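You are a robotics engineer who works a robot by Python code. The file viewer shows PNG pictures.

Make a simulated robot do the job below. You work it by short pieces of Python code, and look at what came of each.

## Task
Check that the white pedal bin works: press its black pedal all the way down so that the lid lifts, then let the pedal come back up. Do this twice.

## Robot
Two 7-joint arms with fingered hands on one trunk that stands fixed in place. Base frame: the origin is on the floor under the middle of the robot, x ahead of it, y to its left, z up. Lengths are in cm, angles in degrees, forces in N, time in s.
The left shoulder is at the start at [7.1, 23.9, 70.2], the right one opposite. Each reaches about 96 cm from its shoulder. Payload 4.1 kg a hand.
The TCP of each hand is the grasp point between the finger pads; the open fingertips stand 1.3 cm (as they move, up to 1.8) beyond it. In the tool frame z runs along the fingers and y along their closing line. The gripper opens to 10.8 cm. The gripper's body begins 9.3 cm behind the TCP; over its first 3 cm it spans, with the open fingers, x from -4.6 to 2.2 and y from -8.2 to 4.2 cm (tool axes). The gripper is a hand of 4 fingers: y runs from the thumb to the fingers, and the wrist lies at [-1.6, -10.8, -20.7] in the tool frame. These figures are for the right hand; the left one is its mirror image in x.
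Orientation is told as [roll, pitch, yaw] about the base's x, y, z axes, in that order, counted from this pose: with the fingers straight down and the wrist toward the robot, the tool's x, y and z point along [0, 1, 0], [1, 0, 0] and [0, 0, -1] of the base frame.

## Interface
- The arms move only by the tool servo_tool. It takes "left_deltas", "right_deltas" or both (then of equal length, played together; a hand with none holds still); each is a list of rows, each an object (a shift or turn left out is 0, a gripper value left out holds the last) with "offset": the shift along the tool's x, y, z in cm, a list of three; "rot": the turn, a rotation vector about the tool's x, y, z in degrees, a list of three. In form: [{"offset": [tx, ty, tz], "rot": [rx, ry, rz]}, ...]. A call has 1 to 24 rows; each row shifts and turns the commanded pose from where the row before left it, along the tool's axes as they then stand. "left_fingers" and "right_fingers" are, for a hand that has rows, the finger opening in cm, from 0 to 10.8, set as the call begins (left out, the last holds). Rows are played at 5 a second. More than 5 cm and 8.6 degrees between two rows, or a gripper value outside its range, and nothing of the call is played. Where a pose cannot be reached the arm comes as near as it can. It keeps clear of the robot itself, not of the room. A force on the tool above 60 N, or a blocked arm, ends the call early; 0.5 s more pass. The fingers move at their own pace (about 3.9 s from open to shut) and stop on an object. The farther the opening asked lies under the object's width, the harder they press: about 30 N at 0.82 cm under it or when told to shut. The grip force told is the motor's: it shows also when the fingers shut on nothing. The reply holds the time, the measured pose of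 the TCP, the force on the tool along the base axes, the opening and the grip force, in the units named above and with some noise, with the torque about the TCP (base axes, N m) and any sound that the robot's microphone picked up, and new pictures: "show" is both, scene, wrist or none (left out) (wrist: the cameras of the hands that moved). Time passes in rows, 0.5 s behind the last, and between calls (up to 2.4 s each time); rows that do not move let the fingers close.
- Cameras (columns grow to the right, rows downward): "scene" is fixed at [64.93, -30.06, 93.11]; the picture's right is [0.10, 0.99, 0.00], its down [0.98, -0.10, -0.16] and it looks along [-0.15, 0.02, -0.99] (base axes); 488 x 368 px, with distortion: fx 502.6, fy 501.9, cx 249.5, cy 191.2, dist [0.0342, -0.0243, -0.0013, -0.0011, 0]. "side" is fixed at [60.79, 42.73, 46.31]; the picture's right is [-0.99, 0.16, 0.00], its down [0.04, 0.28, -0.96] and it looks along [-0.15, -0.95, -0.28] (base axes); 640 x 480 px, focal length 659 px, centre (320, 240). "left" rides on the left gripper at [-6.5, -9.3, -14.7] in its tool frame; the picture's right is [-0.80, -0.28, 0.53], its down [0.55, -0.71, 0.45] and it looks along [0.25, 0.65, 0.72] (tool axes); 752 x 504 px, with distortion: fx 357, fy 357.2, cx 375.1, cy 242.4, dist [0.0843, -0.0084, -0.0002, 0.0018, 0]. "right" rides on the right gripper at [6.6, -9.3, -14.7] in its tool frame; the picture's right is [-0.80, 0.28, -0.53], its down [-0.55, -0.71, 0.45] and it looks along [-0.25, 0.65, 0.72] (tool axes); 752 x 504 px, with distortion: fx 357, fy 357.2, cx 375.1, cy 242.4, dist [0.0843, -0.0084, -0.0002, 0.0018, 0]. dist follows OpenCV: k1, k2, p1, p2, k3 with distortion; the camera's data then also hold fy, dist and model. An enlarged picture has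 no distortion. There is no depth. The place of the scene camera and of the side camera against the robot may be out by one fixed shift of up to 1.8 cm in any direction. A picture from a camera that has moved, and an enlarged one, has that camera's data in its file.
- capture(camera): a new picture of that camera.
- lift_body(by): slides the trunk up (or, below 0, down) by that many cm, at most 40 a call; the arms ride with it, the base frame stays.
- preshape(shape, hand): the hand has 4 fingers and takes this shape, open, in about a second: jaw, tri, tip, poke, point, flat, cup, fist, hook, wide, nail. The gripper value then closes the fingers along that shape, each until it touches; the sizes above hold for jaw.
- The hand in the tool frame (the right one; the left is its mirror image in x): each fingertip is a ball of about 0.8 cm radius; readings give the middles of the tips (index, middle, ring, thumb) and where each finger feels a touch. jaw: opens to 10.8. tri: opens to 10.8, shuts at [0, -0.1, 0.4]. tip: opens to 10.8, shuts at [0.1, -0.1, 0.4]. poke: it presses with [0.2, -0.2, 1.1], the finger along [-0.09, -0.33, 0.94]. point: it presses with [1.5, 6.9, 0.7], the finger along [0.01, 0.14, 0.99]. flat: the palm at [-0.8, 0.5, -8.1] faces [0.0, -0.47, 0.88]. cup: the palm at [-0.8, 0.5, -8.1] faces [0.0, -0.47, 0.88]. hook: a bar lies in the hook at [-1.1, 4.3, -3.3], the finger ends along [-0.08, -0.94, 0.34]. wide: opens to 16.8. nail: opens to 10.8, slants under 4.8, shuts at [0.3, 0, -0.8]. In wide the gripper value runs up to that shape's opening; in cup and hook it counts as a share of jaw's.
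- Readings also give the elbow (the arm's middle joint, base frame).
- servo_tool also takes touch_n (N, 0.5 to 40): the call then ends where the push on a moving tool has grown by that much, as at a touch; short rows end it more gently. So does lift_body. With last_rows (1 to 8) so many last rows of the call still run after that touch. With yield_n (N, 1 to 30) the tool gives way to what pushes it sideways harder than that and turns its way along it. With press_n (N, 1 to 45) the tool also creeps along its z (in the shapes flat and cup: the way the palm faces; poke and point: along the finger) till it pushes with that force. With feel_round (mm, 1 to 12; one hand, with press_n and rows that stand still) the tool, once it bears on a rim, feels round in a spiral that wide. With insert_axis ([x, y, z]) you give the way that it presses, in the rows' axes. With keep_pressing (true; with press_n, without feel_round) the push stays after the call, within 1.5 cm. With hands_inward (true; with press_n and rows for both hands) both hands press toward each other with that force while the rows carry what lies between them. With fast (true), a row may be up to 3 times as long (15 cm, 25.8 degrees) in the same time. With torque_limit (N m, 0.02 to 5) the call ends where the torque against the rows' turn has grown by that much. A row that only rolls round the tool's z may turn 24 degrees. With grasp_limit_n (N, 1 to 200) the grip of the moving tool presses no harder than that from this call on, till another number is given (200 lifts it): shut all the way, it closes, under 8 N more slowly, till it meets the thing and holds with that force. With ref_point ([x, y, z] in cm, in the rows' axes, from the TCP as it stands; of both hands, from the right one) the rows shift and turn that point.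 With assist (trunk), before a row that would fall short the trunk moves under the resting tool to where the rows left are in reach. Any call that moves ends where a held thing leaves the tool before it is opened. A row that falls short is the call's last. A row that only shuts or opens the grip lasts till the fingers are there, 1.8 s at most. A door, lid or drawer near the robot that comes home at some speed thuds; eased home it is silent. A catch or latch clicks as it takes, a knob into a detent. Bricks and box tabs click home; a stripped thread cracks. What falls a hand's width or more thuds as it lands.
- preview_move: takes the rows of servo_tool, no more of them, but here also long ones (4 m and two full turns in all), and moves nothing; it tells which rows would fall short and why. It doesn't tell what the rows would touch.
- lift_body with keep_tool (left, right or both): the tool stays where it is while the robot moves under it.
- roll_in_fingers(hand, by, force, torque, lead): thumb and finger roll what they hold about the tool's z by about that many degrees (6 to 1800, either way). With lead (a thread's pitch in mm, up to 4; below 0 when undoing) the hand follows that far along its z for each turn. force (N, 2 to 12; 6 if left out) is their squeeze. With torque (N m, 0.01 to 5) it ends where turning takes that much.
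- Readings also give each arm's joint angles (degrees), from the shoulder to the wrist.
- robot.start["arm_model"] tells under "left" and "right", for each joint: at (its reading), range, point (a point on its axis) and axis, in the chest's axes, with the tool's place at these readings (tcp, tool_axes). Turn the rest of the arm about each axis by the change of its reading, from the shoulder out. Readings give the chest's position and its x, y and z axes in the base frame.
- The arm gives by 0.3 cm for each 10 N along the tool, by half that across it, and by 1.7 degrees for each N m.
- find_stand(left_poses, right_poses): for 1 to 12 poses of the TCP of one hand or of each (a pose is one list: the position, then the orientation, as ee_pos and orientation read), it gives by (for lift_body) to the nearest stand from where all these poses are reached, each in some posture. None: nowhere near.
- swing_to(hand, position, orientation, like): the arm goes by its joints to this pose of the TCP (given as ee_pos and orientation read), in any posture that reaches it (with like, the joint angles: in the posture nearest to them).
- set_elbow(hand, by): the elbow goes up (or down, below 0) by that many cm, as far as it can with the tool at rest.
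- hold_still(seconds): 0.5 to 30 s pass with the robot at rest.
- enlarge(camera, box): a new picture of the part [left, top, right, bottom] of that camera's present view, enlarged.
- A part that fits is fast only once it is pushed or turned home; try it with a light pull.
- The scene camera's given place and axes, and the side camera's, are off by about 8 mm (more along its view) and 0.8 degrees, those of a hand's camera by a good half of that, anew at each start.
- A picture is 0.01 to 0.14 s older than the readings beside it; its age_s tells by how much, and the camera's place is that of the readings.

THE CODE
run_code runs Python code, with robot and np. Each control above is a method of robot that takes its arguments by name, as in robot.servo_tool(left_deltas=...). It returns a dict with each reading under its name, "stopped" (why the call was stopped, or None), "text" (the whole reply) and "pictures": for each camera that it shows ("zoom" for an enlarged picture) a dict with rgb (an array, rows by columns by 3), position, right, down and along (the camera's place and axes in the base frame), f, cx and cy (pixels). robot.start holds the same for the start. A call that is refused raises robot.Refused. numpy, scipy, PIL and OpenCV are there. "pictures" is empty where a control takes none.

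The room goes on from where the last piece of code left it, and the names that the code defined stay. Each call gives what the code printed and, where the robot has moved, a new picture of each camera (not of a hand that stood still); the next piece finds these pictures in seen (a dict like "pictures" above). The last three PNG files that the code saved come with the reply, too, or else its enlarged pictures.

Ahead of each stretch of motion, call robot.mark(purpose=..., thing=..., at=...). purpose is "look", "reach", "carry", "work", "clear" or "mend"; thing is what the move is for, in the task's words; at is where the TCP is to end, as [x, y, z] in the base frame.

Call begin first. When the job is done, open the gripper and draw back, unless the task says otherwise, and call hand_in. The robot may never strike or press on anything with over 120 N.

Request:
begin()

```text
The code runs in /workdir/runs/start0.
time_s: 0.0
left_ee_pos: [41.02, -4.09, 25.48]
left_orientation: [0.1, 0.1, 0.1]
left_ft_force: [-0.9, 0.1, -0.3]
left_wrist_torque: [-0.06, 0.0, 0.01]
left_grip_width: 10.78
left_grip_force: 0.1
left_shape: jaw
left_fingertips: [[-0.92, 6.12, 0.39], [0.91, 6.15, 0.42], [2.84, 6.21, -0.01], [0.64, -6.13, 0.18]]
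left_joint angles: [3.9, 0.4, -59.7, 113.2, -28.5, -94.5, 53.9]
left_elbow: [11.18, 21.43, 32.19]
right_ee_pos: [28.36, -43.17, 29.5]
right_orientation: [0.0, 0.2, 0.1]
right_ft_force: [0.2, 0.4, 0.2]
right_wrist_torque: [0.0, 0.02, 0.05]
right_grip_width: 10.81
right_grip_force: 0.0
right_shape: jaw
right_fingertips: [[0.86, 6.16, 0.42], [-1.01, 6.22, 0.37], [-2.78, 6.29, -0.02], [-0.68, -6.08, 0.24]]
right_joint angles: [-47.5, 53.9, 0.0, 142.5, 17.9, -49.0, 36.2]
right_elbow: [-15.02, -52.39, 55.68]
trunk travel left (down, up): [-20.9, 73.1]
chest position: [0.08, -0.1, 70.24]
chest axes: [[1.0, 0.0004, -0.0008], [-0.0004, 1.0, 0.0018], [0.0008, -0.0018, 1.0]]
at 0 s; pictures: scene, right, left, side
```

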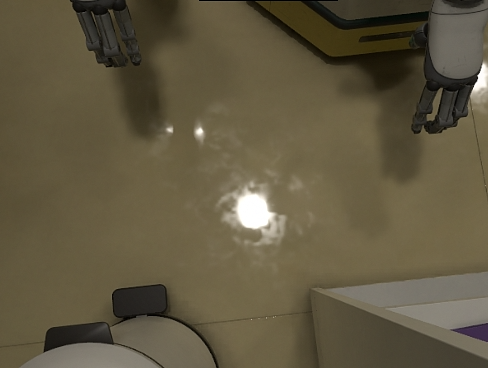

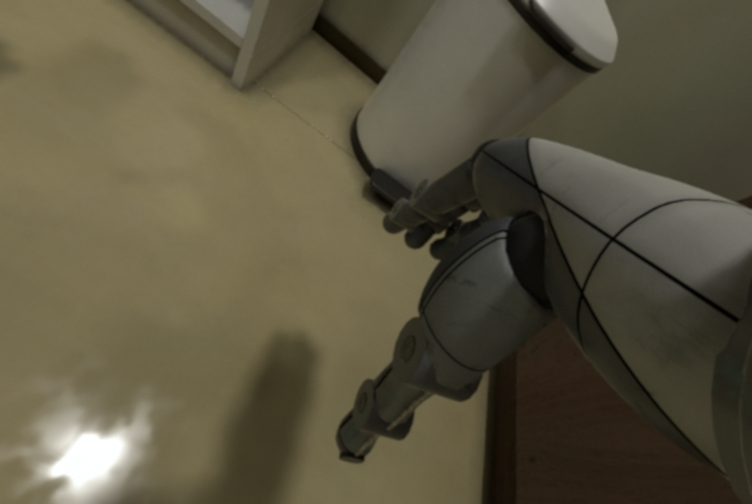

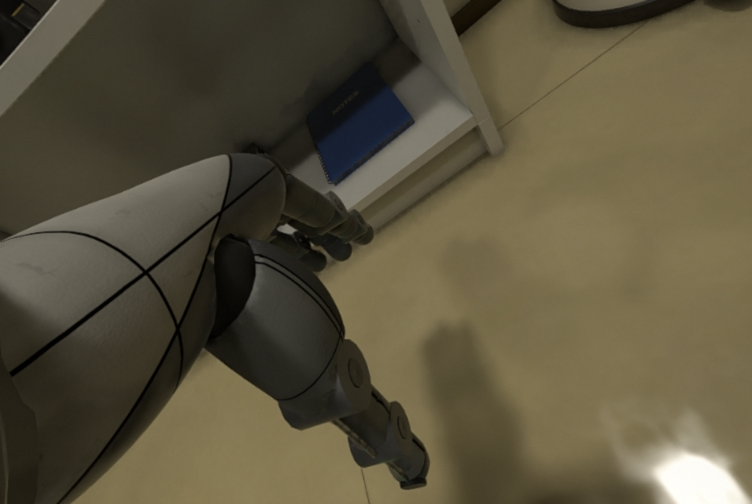

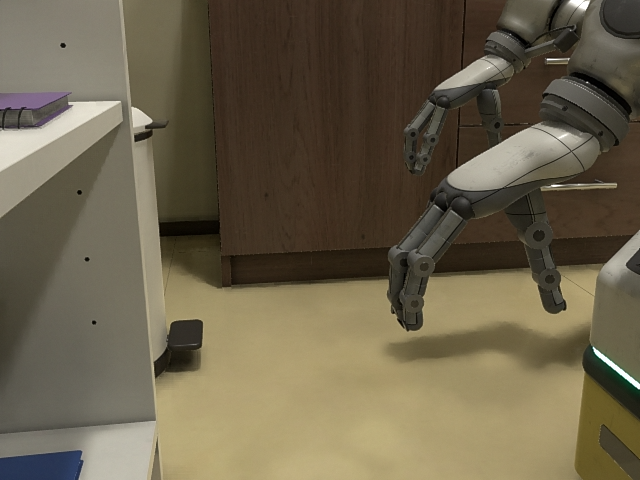

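```python
from PIL import Image
import json
print(robot.start.keys())
print(robot.start['arm_model'])
for k,p in robot.start['pictures'].items():
    print(k,{a:b for a,b in p.items() if a!='rgb'})
z1=robot.enlarge(camera='scene',box=[30,250,230,368])
z2=robot.enlarge(camera='side',box=[130,290,250,390])
z3=robot.enlarge(camera='right',box=[320,110,480,250])
for z in (z1,z2,z3):
    print(z['text']); print({a:b for a,b in z['pictures']['zoom'].items() if a!='rgb'}, z['pictures']['zoom']['rgb'].shape)
```

```text
dict_keys(['stopped', 'text', 'time_s', 'left_ee_pos', 'left_orientation', 'left_ft_force', 'left_wrist_torque', 'left_grip_width', 'left_grip_force', 'left_shape', 'left_fingertips', 'left_joint angles', 'left_elbow', 'right_ee_pos', 'right_orientation', 'right_ft_force', 'right_wrist_torque', 'right_grip_width', 'right_grip_force', 'right_shape', 'right_fingertips', 'right_joint angles', 'right_elbow', 'trunk travel left (down, up)', 'chest position', 'chest axes', 'pictures', 'arm_model'])
{'left': {'at': [3.89, 0.37, -59.67, 113.16, -28.54, -94.52, 53.9], 'range': [[-66.0, 170.0], [-23.0, 147.0], [-147.0, 147.0], [2.0, 144.0], [-164.0, 164.0], [-115.0, 115.0], [-172.0, 172.0]], 'point': [[6.94, 16.7, 0.0], [7.09, 24.05, 0.0], [7.85, 24.1, -11.47], [11.15, 21.45, -38.12], [16.39, 11.89, -36.55], [30.06, -2.32, -23.99], [33.38, -2.33, -28.38]], 'axis': [[0.0002, -0.9559, -0.2938], [0.9976, -0.0199, 0.0657], [-0.0658, -0.004, 0.9978], [-0.871, -0.4876, -0.0594], [-0.4217, 0.8043, -0.4187], [-0.6448, -0.5907, -0.4852], [-0.6023, 0.0018, 0.7983]], 'slides': [False, False, False, False, False, False, False], 'tcp': [40.9, -3.99, -44.68], 'tool_axes': [[-0.0003, 1.0, -0.0025], [1.0, 0.0003, 0.0006], [0.0006, -0.0025, -1.0]]}, 'right': {'at': [-47.54, 53.85, -0.02,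 142.49, 17.89, -48.96, 36.24], 'range': [[-66.0, 170.0], [-23.0, 147.0], [-147.0, 147.0], [2.0, 144.0], [-164.0, 164.0], [-115.0, 115.0], [-172.0, 172.0]], 'point': [[6.94, -16.44, 0.07], [5.34, -23.58, 0.75], [-1.46, -31.98, -3.15], [-15.18, -52.27, -14.48], [-5.33, -49.5, -18.58], [17.52, -44.73, -19.82], [20.83, -44.73, -24.21]], 'axis': [[-0.0002, -0.9548, 0.2973], [-0.6756, 0.2193, 0.7039], [-0.5915, -0.7311, -0.34], [0.4403, -0.6461, 0.6234], [0.8805, 0.4466, -0.159], [0.473, -0.805, 0.3581], [0.6022, -0.0013, -0.7983]], 'slides': [False, False, False, False, False, False, False], 'tcp': [28.35, -43.15, -40.51], 'tool_axes': [[-0.0012, 1.0, -0.0026], [1.0, 0.0012, 0.0005], [0.0005, -0.0026, -1.0]]}}
scene {'position': array([ 64.93, -30.06,  93.11]), 'right': array([0.1025, 0.9947, 0.    ]), 'down': array([ 0.9826, -0.1013, -0.1555]), 'along': array([-0.1547,  0.0159, -0.9878]), 'f': 502.6, 'cx': 249.5, 'cy': 191.2, 'fy': 501.9, 'dist': array([ 0.0342, -0.0243, -0.0013, -0.0011,  0.    ]), 'model': 'radial', 'age_s': 0.033}
right {'position': array([ 19.01, -36.7 ,  44.12]), 'right': array([ 0.2855, -0.7978,  0.5309]), 'down': array([-0.704 , -0.5505, -0.4486]), 'along': array([ 0.6503, -0.2457, -0.7189]), 'f': 357.0, 'cx': 375.1, 'cy': 242.4, 'fy': 357.2, 'dist': array([ 0.0843, -0.0084, -0.0002,  0.0018,  0.    ]), 'model': 'radial', 'age_s': 0.051}
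left {'position': array([ 31.64, -10.66,  40.22]), 'right': array([-0.2819, -0.7981, -0.5326]), 'down': array([-0.7063,  0.5483, -0.4477]), 'along': array([ 0.6493,  0.25  , -0.7182]), 'f': 357.0, 'cx': 375.1, 'cy': 242.4, 'fy': 357.2, 'dist': array([ 0.0843, -0.0084, -0.0002,  0.0018,  0.    ]), 'model': 'radial', 'age_s': 0.046}
side {'position': array([60.79, 42.73, 46.31]), 'right': array([-0.9879,  0.1552,  0.    ]), 'down': array([ 0.0437,  0.2779, -0.9596]), 'along': array([-0.1489, -0.948 , -0.2813]), 'f': 659.4, 'cx': 320.0, 'cy': 240.0, 'age_s': 0.045}
2.46 times; it has an f, cx and cy of its own
{'position': array([ 64.93, -30.06,  93.11]), 'right': array([0.1025, 0.9947, 0.    ]), 'down': array([ 0.9826, -0.1013, -0.1555]), 'along': array([-0.1547,  0.0159, -0.9878]), 'f': 1234.9, 'cx': 535.4, 'cy': -95.1, 'age_s': 0.033} (372, 488, 3)
4.80 times; it has an f, cx and cy of its own
{'position': array([60.79, 42.73, 46.31]), 'right': array([-0.9879,  0.1552,  0.    ]), 'down': array([ 0.0437,  0.2779, -0.9596]), 'along': array([-0.1489, -0.948 , -0.2813]), 'f': 3165.1, 'cx': 944.0, 'cy': -240.0, 'age_s': 0.045} (480, 640, 3)
3.64 times; it has an f, cx and cy of its own
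{'position': array([ 19.01, -36.7 ,  44.12]), 'right': array([ 0.2855, -0.7978,  0.5309]), 'down': array([-0.704 , -0.5505, -0.4486]), 'along': array([ 0.6503, -0.2457, -0.7189]), 'f': 1299.0, 'cx': 286.9, 'cy': 475.8, 'age_s': 0.051} (503, 752, 3)
at 0 s; pictures: 002_zoom.png, 003_zoom.png, 004_zoom.png
```

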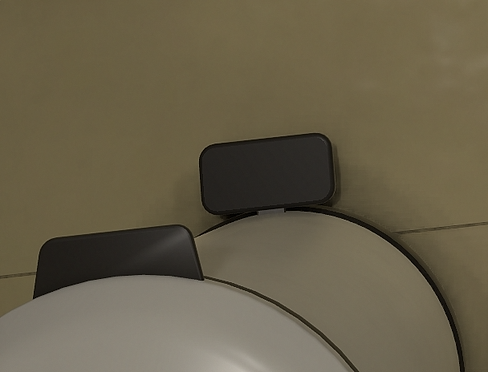

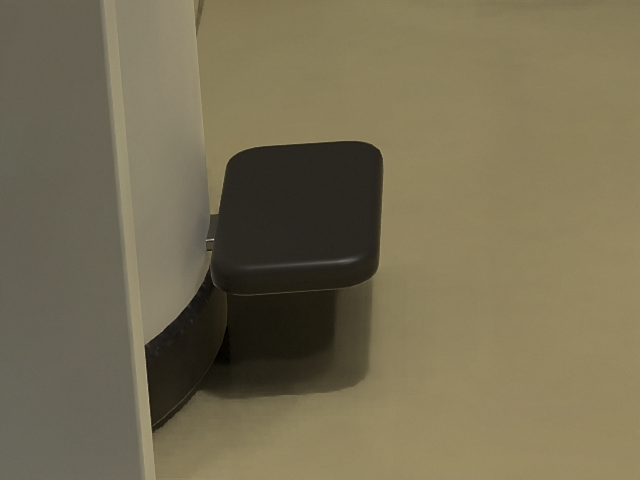

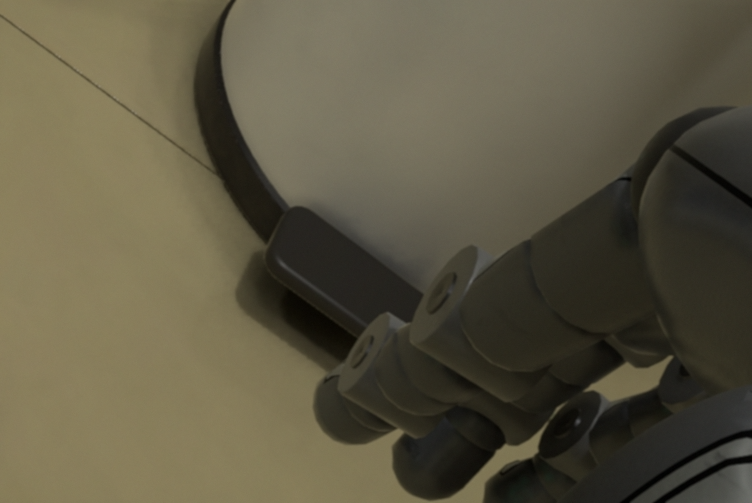

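```python
import cv2
def ray(p,u,v):
    if 'dist' in p:
        K=np.array([[p['f'],0,p['cx']],[0,p.get('fy',p['f']),p['cy']],[0,0,1]])
        x,y=cv2.undistortPoints(np.array([[[u,v]]],float),K,np.array(p['dist']))[0,0]
    else:
        x,y=(u-p['cx'])/p['f'],(v-p['cy'])/p['f']
    d=np.array(p['along'])+x*np.array(p['right'])+y*np.array(p['down'])
    return np.array(p['position'],float),d/np.linalg.norm(d)
def tri(*rs):
    A=np.zeros((3,3));b=np.zeros(3)
    for o,d in rs:
        M=np.eye(3)-np.outer(d,d);A+=M;b+=M@o
    X=np.linalg.solve(A,b)
    return X.round(2),[round(float(np.linalg.norm(np.cross(X-o,d))),2) for o,d in rs]
def onz(r,z):
    o,d=r;return (o+d*(z-o[2])/d[2]).round(2)
def proj(p,X):
    q=np.array(X)-p['position'];c=np.array([q@p['right'],q@p['down'],q@p['along']])
    if 'dist' in p:
        K=np.array([[p['f'],0,p['cx']],[0,p.get('fy',p['f']),p['cy']],[0,0,1]])
        return cv2.projectPoints(c[None],np.zeros(3),np.zeros(3),K,np.array(p['dist']))[0][0,0]
    return np.array([p['cx']+p['f']*c[0]/c[2],p['cy']+p['f']*c[1]/c[2]])
A=z1['pictures']['zoom'];B=z2['pictures']['zoom'];C=z3['pictures']['zoom']
for a,b in [((199,144),(383,140)),((331,132),(378,259)),((335,201),(210,268)),((203,213),(229,149)),((267,173),(301,203))]:
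    print(tri(ray(A,*a),ray(B,*b)))
print(tri(ray(A,331,132),ray(B,378,259),ray(C,262,257)))
print(tri(ray(A,335,201),ray(B,210,268),ray(C,295,203)))
print(tri(ray(A,331,132),ray(C,262,257)))
print(tri(ray(B,378,259),ray(C,262,257)))
z4=robot.enlarge(camera='side',box=[110,85,210,160])
z5=robot.enlarge(camera='right',box=[440,0,660,140])
z6=robot.enlarge(camera='left',box=[530,0,752,100])
```

```text
(array([ 64.8 , -53.67,   5.73]), [0.79, 0.79])
(array([ 64.87, -44.46,   5.83]), [0.84, 0.84])
(array([ 69.65, -44.56,   5.88]), [0.75, 0.75])
(array([ 69.58, -53.68,   5.76]), [0.7, 0.7])
(array([ 67.24, -49.11,   5.73]), [0.8, 0.8])
(array([ 64.77, -44.79,   5.35]), [0.98, 0.78, 0.34])
(array([ 69.57, -45.  ,   5.3 ]), [0.95, 0.71, 0.41])
(array([ 65.71, -44.92,   4.11]), [0.2, 0.2])
(array([ 64.02, -44.83,   5.63]), [0.04, 0.04])
at 0 s; pictures: 005_zoom.png, 006_zoom.png, 007_zoom.png
```

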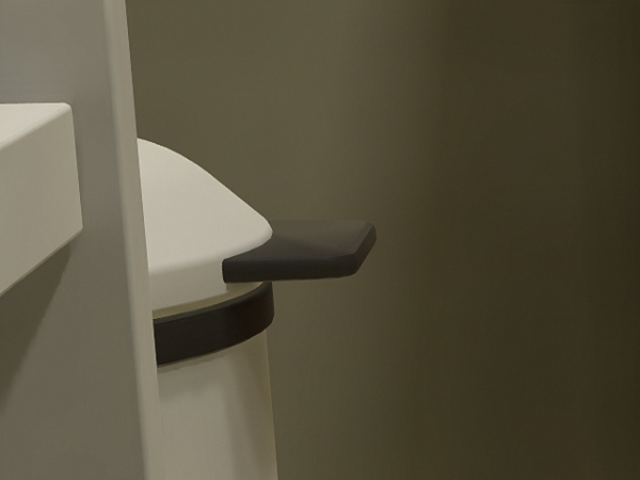

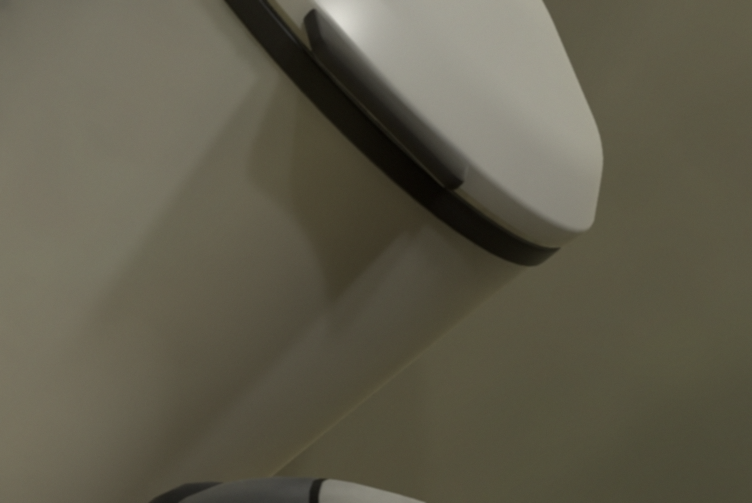

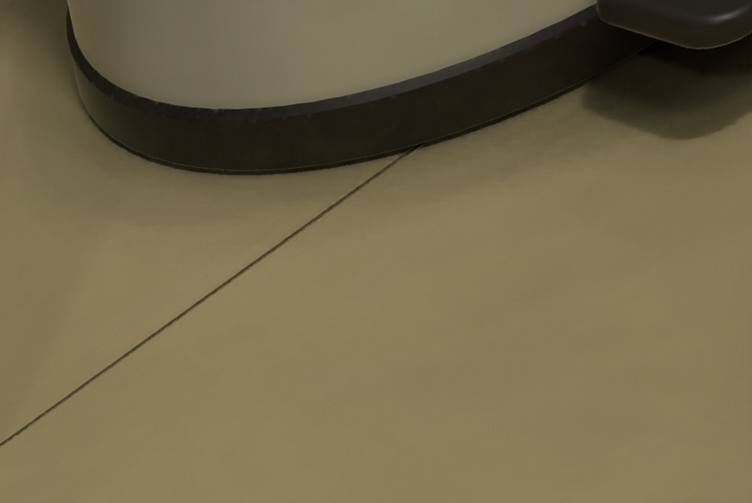

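```python
from scipy.spatial.transform import Rotation as Rot, Slerp
R0=np.array([[0,1,0],[1,0,0],[0,0,-1.]]).T
def Rof(o): return Rot.from_euler('xyz',o,degrees=True).as_matrix()@R0
D=z4['pictures']['zoom']
print('tab',tri(ray(A,189,224),ray(B,357,258)) if 0 else '', tri(ray(A,189,224),ray(D,357,258)), tri(ray(A,42,239),ray(D,375,221)))
s=robot.start
def tips(r,h): return np.array(r[h+'_ee_pos'])+np.array(r[h+'_fingertips'])@Rof(r[h+'_orientation']).T
def over(cam,box,pts,name):
    z=robot.enlarge(camera=cam,box=box)['pictures']['zoom']
    im=np.clip(255*(z['rgb']/255.)**0.7,0,255).astype(np.uint8).copy()
    for X in pts:
        u,v=proj(z,X); rad=z['f']*0.8/((np.array(X)-z['position'])@z['along'])
        cv2.circle(im,(int(round(u)),int(round(v))),int(rad),(255,0,0),1)
    Image.fromarray(im).save(name);return z
o1=over('scene',[60,0,170,85],tips(s,'right'),'a.png')
o2=over('side',[380,80,520,190],tips(s,'right'),'b.png')
o3=over('right',[300,170,500,480],tips(s,'right'),'c.png')
def rows_through(p0,Rs,poses):
    rows=[];p=np.array(p0,float);R=Rs
    for q,Q in poses:
        rows.append({'offset':(R.T@(q-p)).round(4).tolist(),'rot':Rot.from_matrix(R.T@Q).as_rotvec(degrees=True).round(4).tolist()})
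        p=np.array(q,float);R=Q
    return rows
def path(p0,Ra,p1,Rb,n,ctrl=None):
    p0=np.array(p0,float);p1=np.array(p1,float)
    c=(p0+p1)/2 if ctrl is None else np.array(ctrl,float)
    sl=Slerp([0,1],Rot.from_matrix([Ra,Rb]));out=[]
    for i in range(1,n+1):
        t=i/n;t=t*t*(3-2*t)
        out.append(((1-t)**2*p0+2*t*(1-t)*c+t*t*p1,sl(t).as_matrix()))
    return out
p0=s['right_ee_pos'];Ra=Rof(s['right_orientation'])
for o in ([0,-25,0],[0,-25,-15],[0,-20,-20]):
    Rb=Rof(o)
    ps=path(p0,Ra,[65.5,-49.2,10.5],Rb,15)+[(np.array([66,-49.2,z]),Rb) for z in (7,4,2)]
    print(o,robot.preview_move(right_deltas=rows_through(p0,Ra,ps))['text'])
    print(robot.find_stand(right_poses=[[66,-49.2,2]+o,[66,-49.2,10]+o])['text'])
```

```text
tab  (array([ 68.  , -46.03,  36.51]), [0.81, 0.81]) (array([ 68.01, -52.54,  36.58]), [0.77, 0.77])
[0, -25, 0] every row is in reach
right fingertips at the last pose, as now bent (base frame): [[71.8, -48.4, 4.4], [71.9, -50.3, 4.4], [71.7, -52.1, 4.8], [60.7, -50.0, -0.6]]
by: -20.0
[0, -25, -15] every row is in reach
right fingertips at the last pose, as now bent (base frame): [[71.8, -49.9, 4.4], [71.4, -51.7, 4.5], [70.8, -53.4, 4.8], [60.7, -48.5, -0.6]]
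by: -20.0
[0, -20, -20] every row is in reach
right fingertips at the last pose, as now bent (base frame): [[71.9, -50.4, 3.9], [71.3, -52.2, 3.9], [70.6, -53.9, 4.3], [60.5, -48.0, -0.1]]
by: -20.0
at 0 s; pictures: scene, side, a.png, b.png, c.png
```

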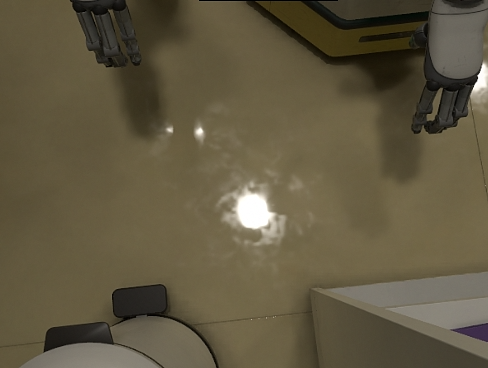

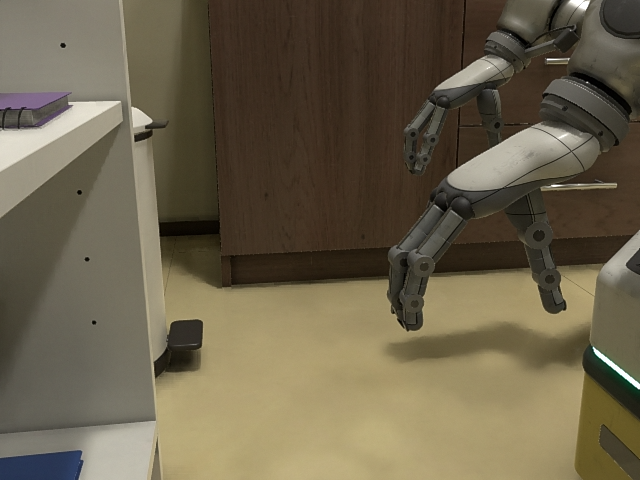

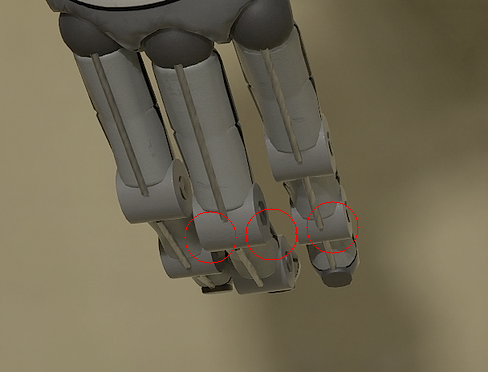

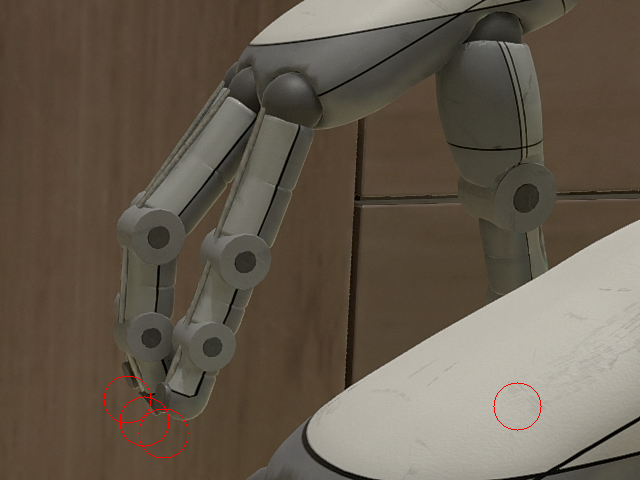

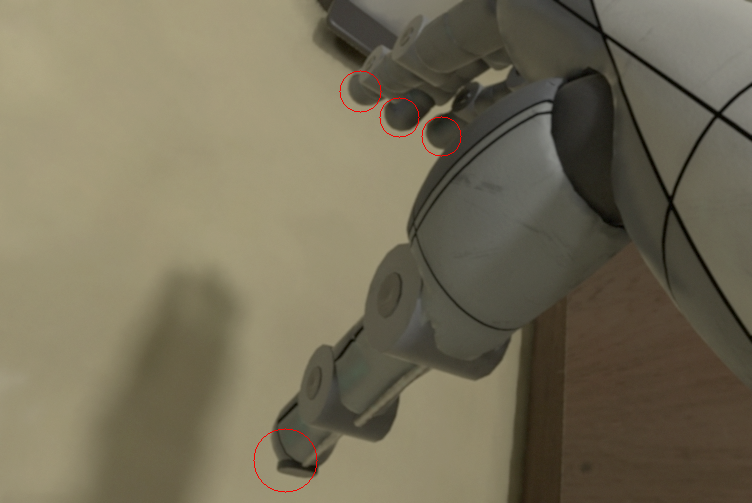

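```python
T=tips(s,'right')[0]
def corr(z,uv,X):
    o,d=ray(z,*uv); return (X-o)-d*((X-o)@d)
cs=corr(o1,(335,262),T); cd=corr(o2,(188,397),T); print(cs,cd)
def sh(r,c): return r[0]+c,r[1]
for a,b in [((199,144),(383,140)),((331,132),(378,259)),((335,201),(210,268)),((203,213),(229,149)),((267,173),(301,203))]:
    print(tri(sh(ray(A,*a),cs),sh(ray(B,*b),cd)))
print(tri(sh(ray(A,331,132),cs),sh(ray(B,378,259),cd),ray(C,262,257)))
for o in ([0,-18,-20],[0,-18,-10],[0,-15,0]):
    Rb=Rof(o)
    ps=path(p0,Ra,[66,-49.3,10],Rb,12)+[(np.array([66,-49.3,z]),Rb) for z in (7,4,2,0,-2,-4,-6,-8)]
    print(o,robot.preview_move(right_deltas=rows_through(p0,Ra,ps))['text'])
```

```text
[-0.94402245  0.07863299  0.41649808] [ 0.73176991 -0.01829021 -1.12927463]
(array([ 64.7 , -54.01,   4.48]), [0.05, 0.05])
(array([ 64.77, -44.62,   4.64]), [0.0, 0.0])
(array([ 69.6 , -44.7 ,   4.67]), [0.04, 0.04])
(array([ 69.54, -54.01,   4.48]), [0.1, 0.1])
(array([ 67.17, -49.35,   4.5 ]), [0.02, 0.02])
(array([ 64.81, -44.77,   4.71]), [0.16, 0.13, 0.26])
[0, -18, -20] right hand would fall short: row 17, 18, 19, 20 (row 17: the arm is stretched; short by 1.5 cm and 0.0 degrees; the last pose is in reach with the trunk moved by -15.0 cm; with assist the robot looks for a place from which the rows are in reach)
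right fingertips at the last pose, as now bent (base frame): [[72.0, -50.5, -6.3], [71.4, -52.3, -6.3], [70.7, -54.0, -5.9], [60.5, -48.0, -9.9]]
[0, -18, -10] right hand would fall short: row 17, 18, 19, 20 (row 17: the arm is stretched; short by 1.9 cm and 0.0 degrees; the last pose is in reach with the trunk moved by -15.0 cm; with assist the robot looks for a place from which the rows are in reach)
right fingertips at the last pose, as now bent (base frame): [[72.1, -49.5, -6.3], [71.9, -51.4, -6.3], [71.4, -53.1, -5.9], [60.4, -49.1, -9.9]]
[0, -15, 0] right hand would fall short: row 16, 17, 18, 19, 20 (row 16: the arm is stretched; short by 0.4 cm and 0.0 degrees; the last pose is in reach with the trunk moved by -20.0 cm; with assist the robot looks for a place from which the rows are in reach)
right fingertips at the last pose, as now bent (base frame): [[72.1, -48.5, -6.6], [72.2, -50.4, -6.6], [72.1, -52.2, -6.2], [60.3, -50.0, -9.6]]
at 0 s; pictures: scene, side
```

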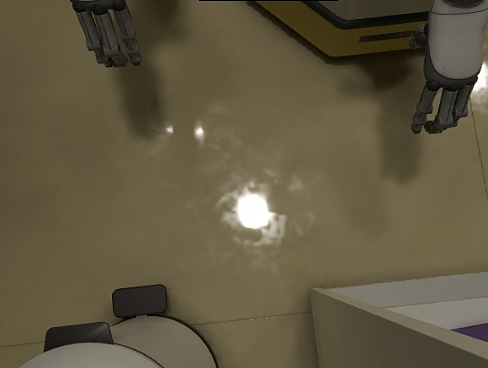

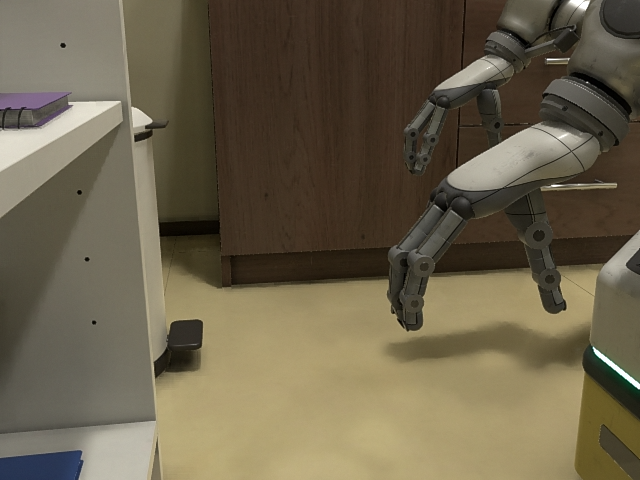

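```python
ori=[0,-18,-20];Rb=Rof(ori);TIP=np.array([0.2,-0.2,1.1])
hover=np.array([66.4,-49.3,6.6])-Rb@TIP
robot.mark(purpose='reach',thing='black pedal of the white pedal bin',at=hover.round(1).tolist())
r=robot.preshape(shape='poke',hand='right')
print(r['right_fingertips'])
rel=(np.array(r['right_fingertips'])-TIP)@Rb.T;print(rel.round(2))
if rel[1:,2].min()-0.8>0.5:
    p0=np.array(r['right_ee_pos']);Ra=Rof(r['right_orientation'])
    ps=path(p0,Ra,hover,Rb,17,ctrl=[58,-48,22])
    rows=rows_through(p0,Ra,ps)
    pv=robot.preview_move(right_deltas=rows)['text'];print(pv,max(np.linalg.norm(x['offset']) for x in rows))
    if pv.startswith('every row'):
        r=robot.servo_tool(right_deltas=rows)
        print(r['text'])
```

```text
[[0.21, 0.7, 0.44], [-1.01, -0.3, -4.48], [-2.72, -0.75, -5.59], [0.67, -0.15, -4.34]]
[[ 0.62 -0.21  0.91]
 [-2.12 -0.51  5.28]
 [-3.43 -1.86  6.19]
 [-1.37  1.    5.19]]
every row is in reach
right fingertips at the last pose, as now bent (base frame): [[67.1, -49.5, 7.6], [64.4, -49.8, 12.1], [63.0, -51.1, 13.0], [65.2, -48.3, 12.0]] 4.146132389347933
time_s: 6.0
left_ee_pos: [41.05, -4.11, 25.5]
left_orientation: [0.1, 0.1, 0.1]
left_ft_force: [0.1, 0.2, 0.4]
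left_wrist_torque: [0.02, 0.0, 0.04]
left_grip_width: 10.78
left_grip_force: 0.0
left_shape: jaw
left_fingertips: [[-0.92, 6.12, 0.39], [0.91, 6.15, 0.42], [2.84, 6.21, -0.01], [0.64, -6.13, 0.18]]
left_joint angles: [3.9, 0.3, -59.7, 113.2, -28.7, -94.7, 53.8]
left_elbow: [11.27, 21.55, 31.81]
right_ee_pos: [66.34, -49.53, 7.92]
right_orientation: [0.0, -18.1, -19.8]
right_ft_force: [0.1, -0.6, -0.7]
right_wrist_torque: [0.0, -0.01, 0.01]
right_grip_width: 0.0
right_grip_force: 0.1
right_shape: poke
right_fingertips: [[0.26, -0.06, 0.32], [-1.05, -0.45, -5.09], [-2.78, -0.82, -6.03], [0.56, -0.33, -4.48]]
right_joint angles: [14.5, 17.4, 1.0, 52.9, -17.2, -17.1, 41.3]
right_elbow: [20.3, -35.0, 35.88]
right joints allow a turn about the tool's z of: [100.0, -70.0]
trunk travel left (down, up): [-20.9, 73.1]
chest position: [0.23, -0.02, 70.28]
chest axes: [[1.0, 0.0, -0.0025], [0.0, 1.0, 0.0014], [0.0025, -0.0014, 1.0]]
at 6 s; pictures: scene, right, side
```

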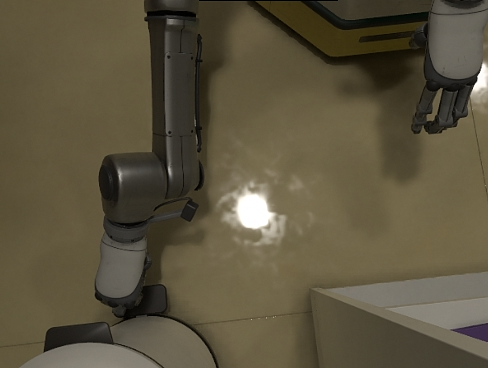

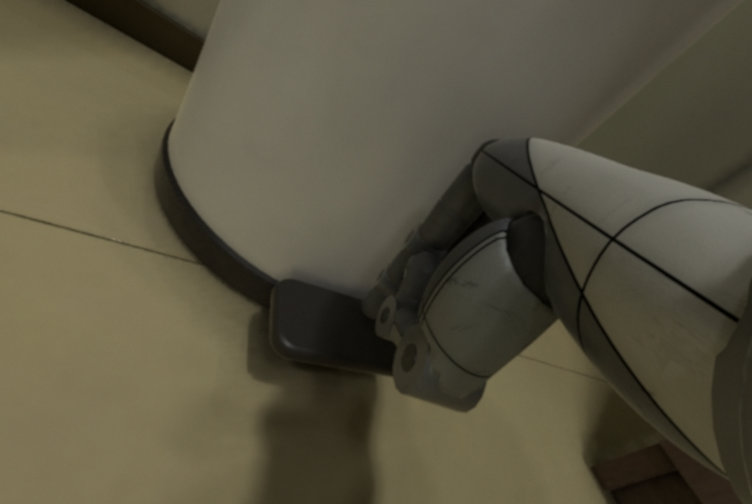

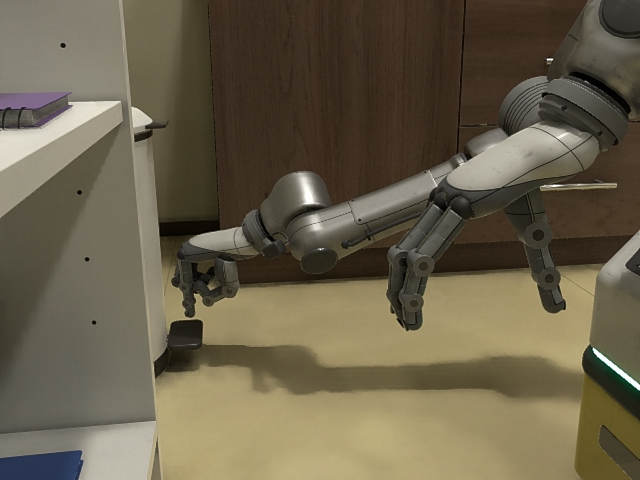

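```python
def over2(cam,box,pts,name,shift=0):
    z=robot.enlarge(camera=cam,box=box)['pictures']['zoom']
    im=np.clip(255*(z['rgb']/255.)**0.7,0,255).astype(np.uint8).copy()
    for X in pts:
        u,v=proj(z,np.array(X)-shift)
        cv2.circle(im,(int(round(u)),int(round(v))),3,(255,0,0),-1)
    Image.fromarray(im).save(name);return z
P=[[64.75,-54,4.55],[64.75,-44.7,4.55],[69.6,-44.7,4.55],[69.6,-54,4.55],[66.5,-49.3,4.55]]
h1=over2('side',[130,240,290,385],P,'a.png',cd)
h2=over2('right',[230,230,470,400],P,'b.png')
rest=over2('side',[140,305,240,380],[],'c.png')
```

```text
at 6 s; pictures: a.png, b.png, c.png
```

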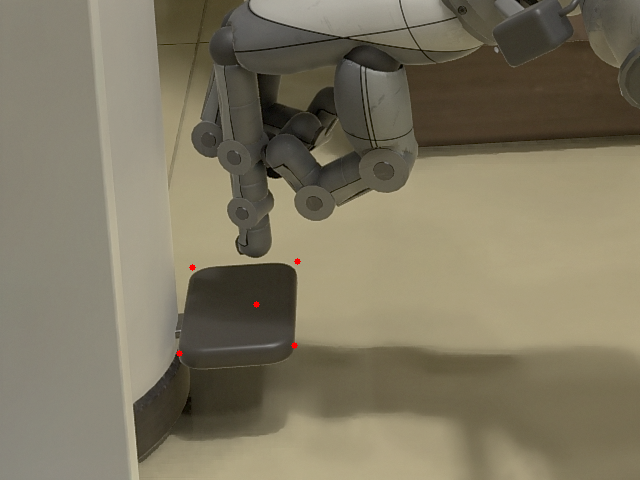

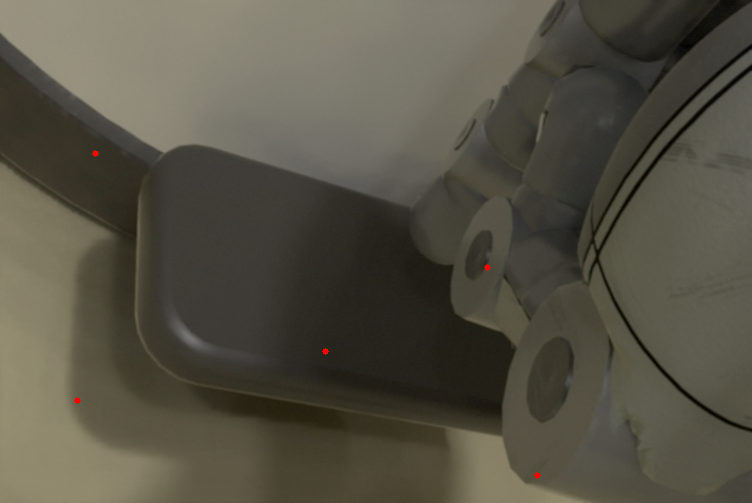

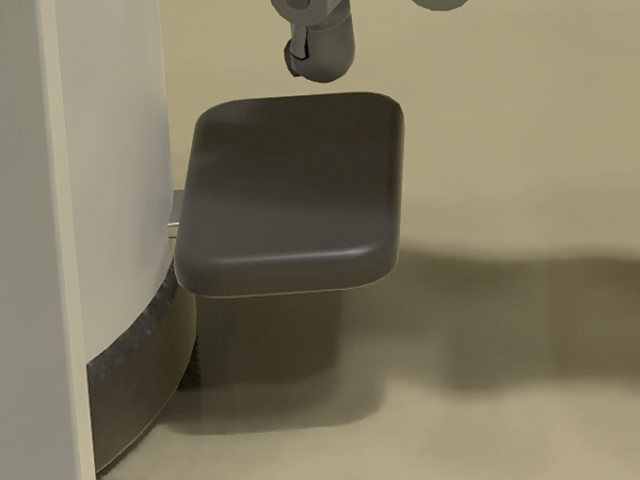

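```python
print(tri(sh(ray(B,378,259),cd),ray(h2,138,356)), tri(sh(ray(B,210,268),cd),ray(h2,147,130)))
def vrows(dzs): return [{'offset':(Rb.T@np.array([0,0,dz])).round(4).tolist()} for dz in dzs]
def brief(r):
    print('\n'.join(l for l in r['text'].split('\n') if not l.startswith('left_') and not l.startswith('chest axes')))
robot.mark(purpose='work',thing='black pedal of the white pedal bin',at=[66.3,-49.5,2.6])
r=robot.servo_tool(right_deltas=vrows([-0.4]*3+[-0.3]*16),touch_n=24)
brief(r)
d1=over2('side',[140,305,240,380],[],'a.png')
```

```text
(array([ 65.12, -45.38,   4.61]), [0.44, 0.44]) (array([ 69.92, -45.39,   4.68]), [0.37, 0.37])
time_s: 10.2
right_ee_pos: [66.65, -49.53, 2.58]
right_orientation: [0.0, -18.5, -19.9]
right_ft_force: [-6.2, 1.7, 18.2]
right_wrist_torque: [0.04, -0.06, 0.03]
right_grip_width: 0.0
right_grip_force: 0.0
right_shape: poke
right_fingertips: [[0.29, -0.25, 0.24], [-1.05, -0.45, -5.09], [-2.78, -0.82, -6.03], [0.61, -0.37, -4.43]]
right_touch: [[0.59, 0.23, 0.95], -, -, -]
right_joint angles: [25.5, 10.3, 26.7, 27.7, -31.3, 1.2, 30.0]
right_elbow: [27.08, -30.63, 37.62]
right joints allow a turn about the tool's z of: [0.0, -20.0]
trunk travel left (down, up): [-20.9, 73.1]
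chest position: [0.11, 0.07, 70.25]
heard: click
at 10 s; pictures: scene, right, side, a.png
```

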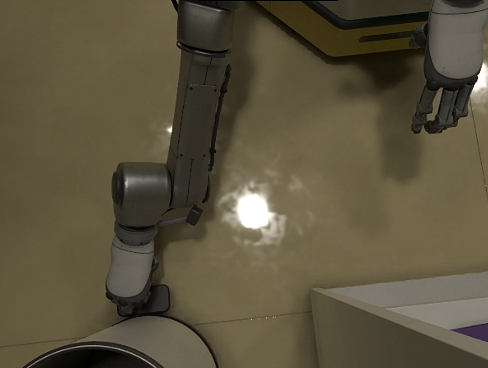

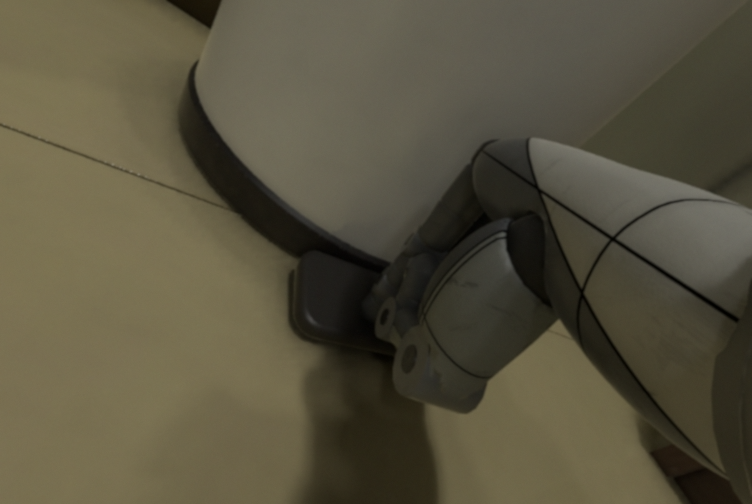

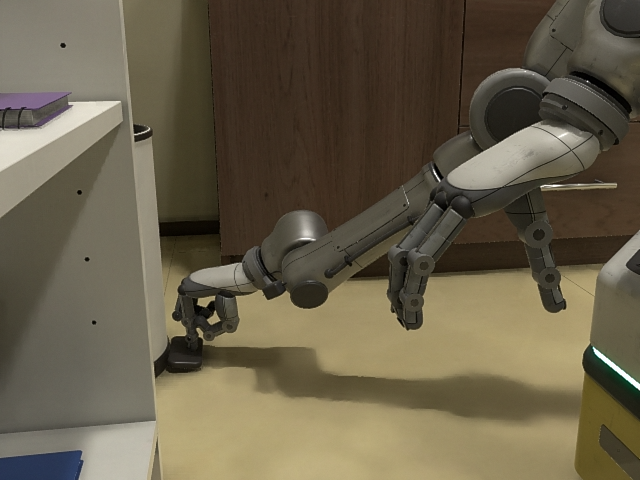

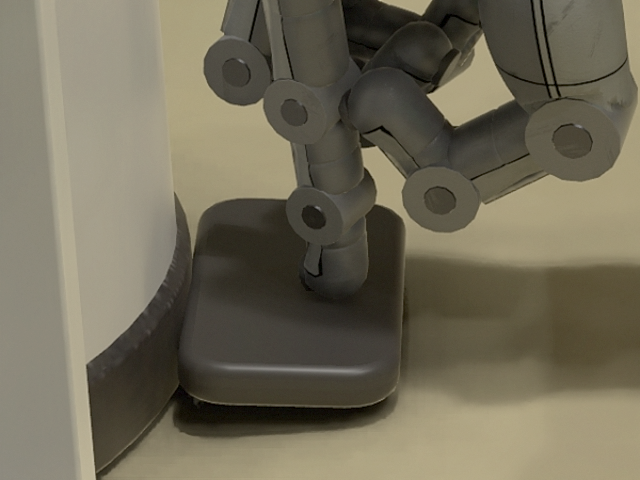

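```python
r=robot.servo_tool(right_deltas=vrows([-0.2]*2),touch_n=9)
brief(r)
d1b=over2('side',[140,305,240,380],[],'a.png')
def shift(a,b,box):
    l,t,rr,bb=box
    ga=cv2.cvtColor(a['rgb'],cv2.COLOR_RGB2GRAY);gb=cv2.cvtColor(b['rgb'],cv2.COLOR_RGB2GRAY)
    m=cv2.matchTemplate(gb,ga[t:bb,l:rr],cv2.TM_CCOEFF_NORMED);_,v,_,loc=cv2.minMaxLoc(m)
    return loc[0]-l,loc[1]-t,round(v,3)
print('pedal px',shift(d1,d1b,(230,350,400,412)),'bin px',shift(rest,d1b,(100,270,165,380)))
```

```text
time_s: 11.4
right_ee_pos: [67.02, -49.51, 2.61]
right_orientation: [0.3, -18.9, -19.9]
right_ft_force: [-4.5, 0.9, 8.1]
right_wrist_torque: [0.03, -0.08, 0.03]
right_grip_width: 0.0
right_grip_force: 0.0
right_shape: poke
right_fingertips: [[0.27, 0.35, 0.46], [-1.05, -0.45, -5.09], [-2.78, -0.82, -6.03], [0.54, -0.34, -4.54]]
right_touch: [[0.45, 0.71, 1.21], -, -, -]
right_joint angles: [25.7, 10.3, 27.1, 27.5, -31.5, 1.6, 29.9]
right_elbow: [27.11, -30.73, 37.75]
right joints allow a turn about the tool's z of: [0.0, -20.0]
trunk travel left (down, up): [-20.9, 73.1]
chest position: [0.13, -0.08, 70.19]
stopped in row 2 (right hand): the force on the tool changed by as much as was asked; the commanded pose now lies on the row's line, as far along as the tool got
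pedal px (0, 0, 0.996) bin px (0, 0, 0.996)
at 11 s; pictures: scene, side, a.png
```

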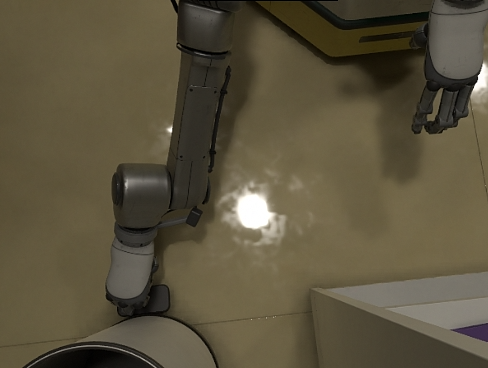

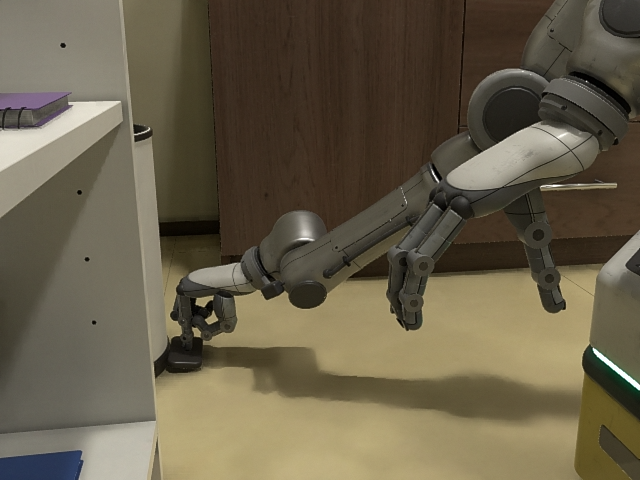

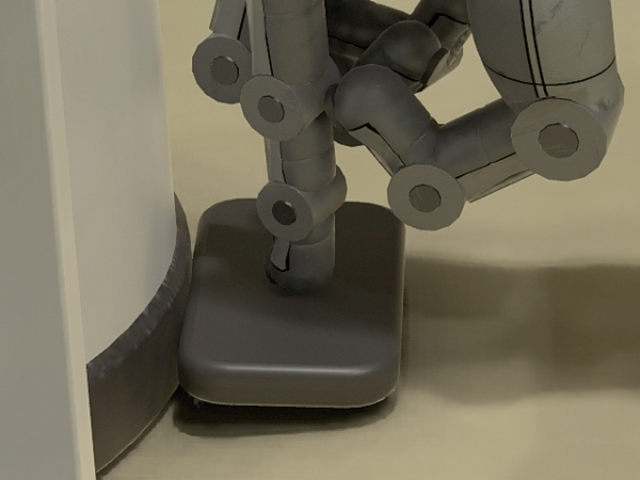

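```python
robot.mark(purpose='work',thing='black pedal of the white pedal bin (let it come back up)',at=[66.3,-49.5,6.8])
r=robot.servo_tool(right_deltas=vrows([0.3]*8+[0.2]*6+[0.3]*2))
brief(r)
u1=over2('side',[140,305,240,380],[],'a.png')
l1=robot.enlarge(camera='side',box=[110,85,210,160])['pictures']['zoom'];Image.fromarray(l1['rgb']).save('b.png')
print('pedal px',shift(rest,u1,(230,240,400,300)),'bin px',shift(rest,u1,(100,270,165,380)),'lid px',shift(D,l1,(200,200,390,285)))
```

```text
time_s: 15.0
right_ee_pos: [66.71, -49.5, 6.65]
right_orientation: [0.2, -18.7, -19.8]
right_ft_force: [-1.2, 0.4, 1.3]
right_wrist_torque: [-0.02, 0.03, 0.0]
right_grip_width: 0.0
right_grip_force: 0.2
right_shape: poke
right_fingertips: [[0.19, 0.05, 0.28], [-1.05, -0.45, -5.09], [-2.78, -0.82, -6.03], [0.54, -0.34, -4.54]]
right_joint angles: [16.4, 15.6, 4.5, 47.3, -21.6, -12.5, 42.0]
right_elbow: [21.45, -33.82, 35.49]
right joints allow a turn about the tool's z of: [20.0, -60.0]
trunk travel left (down, up): [-20.9, 73.1]
chest position: [0.16, -0.13, 70.21]
heard: thud
pedal px (0, 0, 0.991) bin px (0, 0, 0.999) lid px (0, 0, 0.999)
at 15 s; pictures: scene, right, side, a.png, b.png
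```

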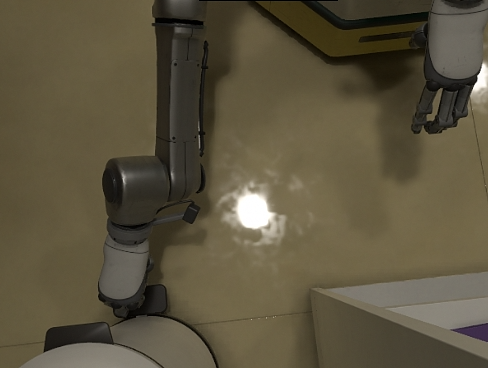

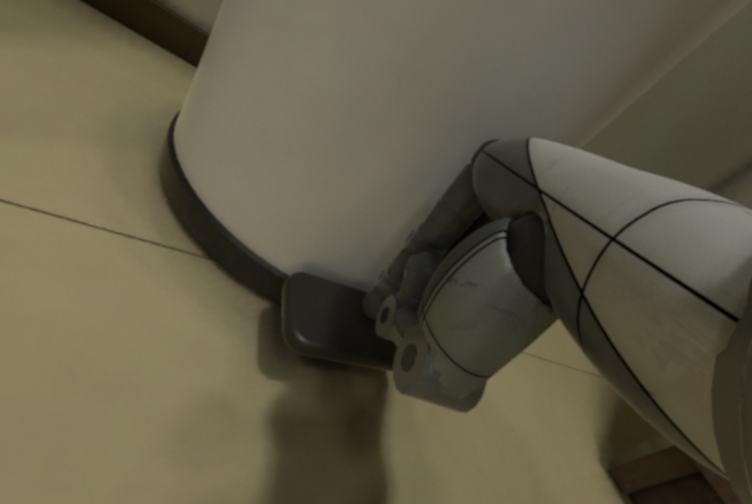

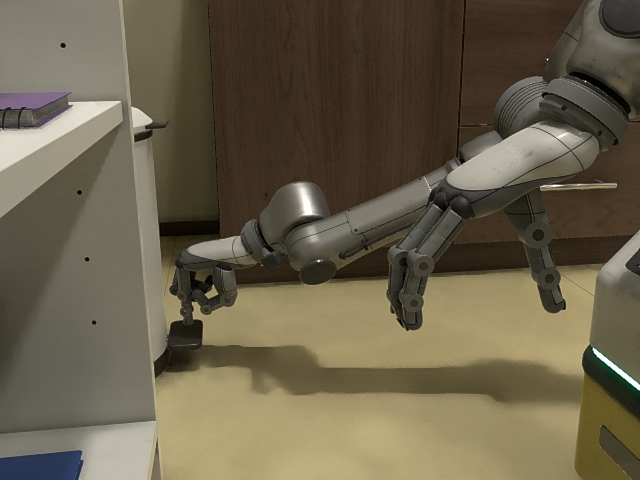

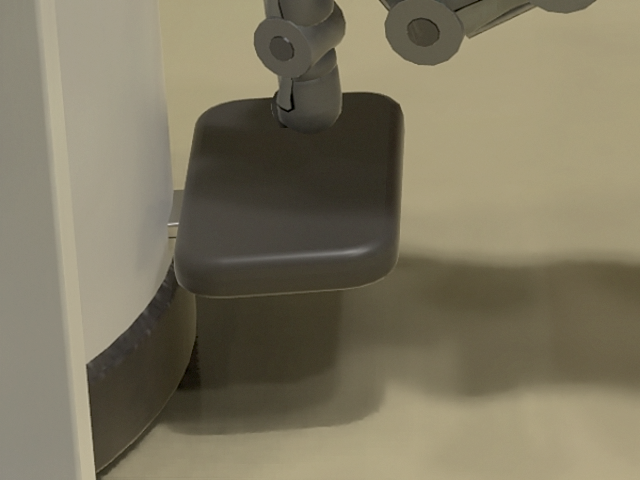

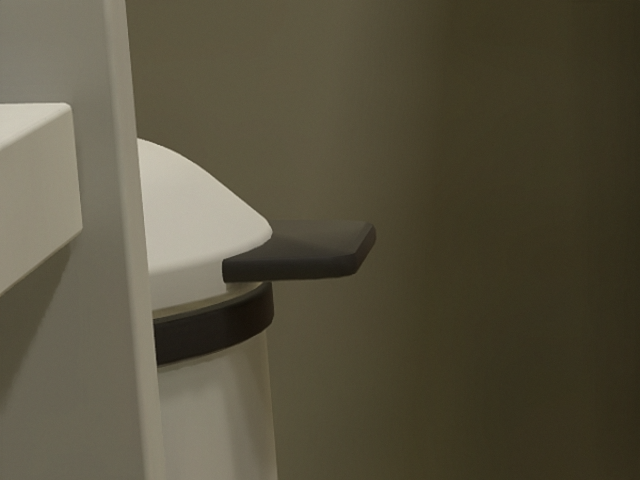

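```python
robot.mark(purpose='work',thing='black pedal of the white pedal bin',at=[66.6,-49.5,2.6])
rows=[{'offset':(Rb.T@np.array(v)).round(4).tolist()} for v in [[-0.12,0,-0.33]]*3+[[0,0,-0.3]]*11+[[0,0,-0.2],[0,0,-0.12]]]
r=robot.servo_tool(right_deltas=rows,touch_n=24)
brief(r)
d2=over2('side',[140,305,240,380],[],'a.png')
print('pedal vs first stop px',shift(d1,d2,(230,350,400,412)),'bin px',shift(rest,d2,(100,270,165,380)))
```

```text
time_s: 18.7
right_ee_pos: [66.7, -49.6, 2.61]
right_orientation: [0.3, -19.3, -20.0]
right_ft_force: [-3.8, -1.0, 16.8]
right_wrist_torque: [0.06, -0.07, 0.04]
right_grip_width: 0.0
right_grip_force: 0.0
right_shape: poke
right_fingertips: [[0.3, -0.2, 0.17], [-1.05, -0.45, -5.09], [-2.78, -0.82, -6.03], [0.54, -0.34, -4.54]]
right_touch: [[0.55, -0.01, 1.07], -, -, -]
right_joint angles: [25.6, 10.2, 27.7, 27.4, -31.4, 2.2, 29.3]
right_elbow: [26.93, -30.45, 37.78]
right joints allow a turn about the tool's z of: [0.0, -20.0]
trunk travel left (down, up): [-20.9, 73.1]
chest position: [0.03, 0.04, 70.25]
heard: click
pedal vs first stop px (0, 0, 0.996) bin px (0, 0, 0.996)
at 19 s; pictures: scene, right, side, a.png
```

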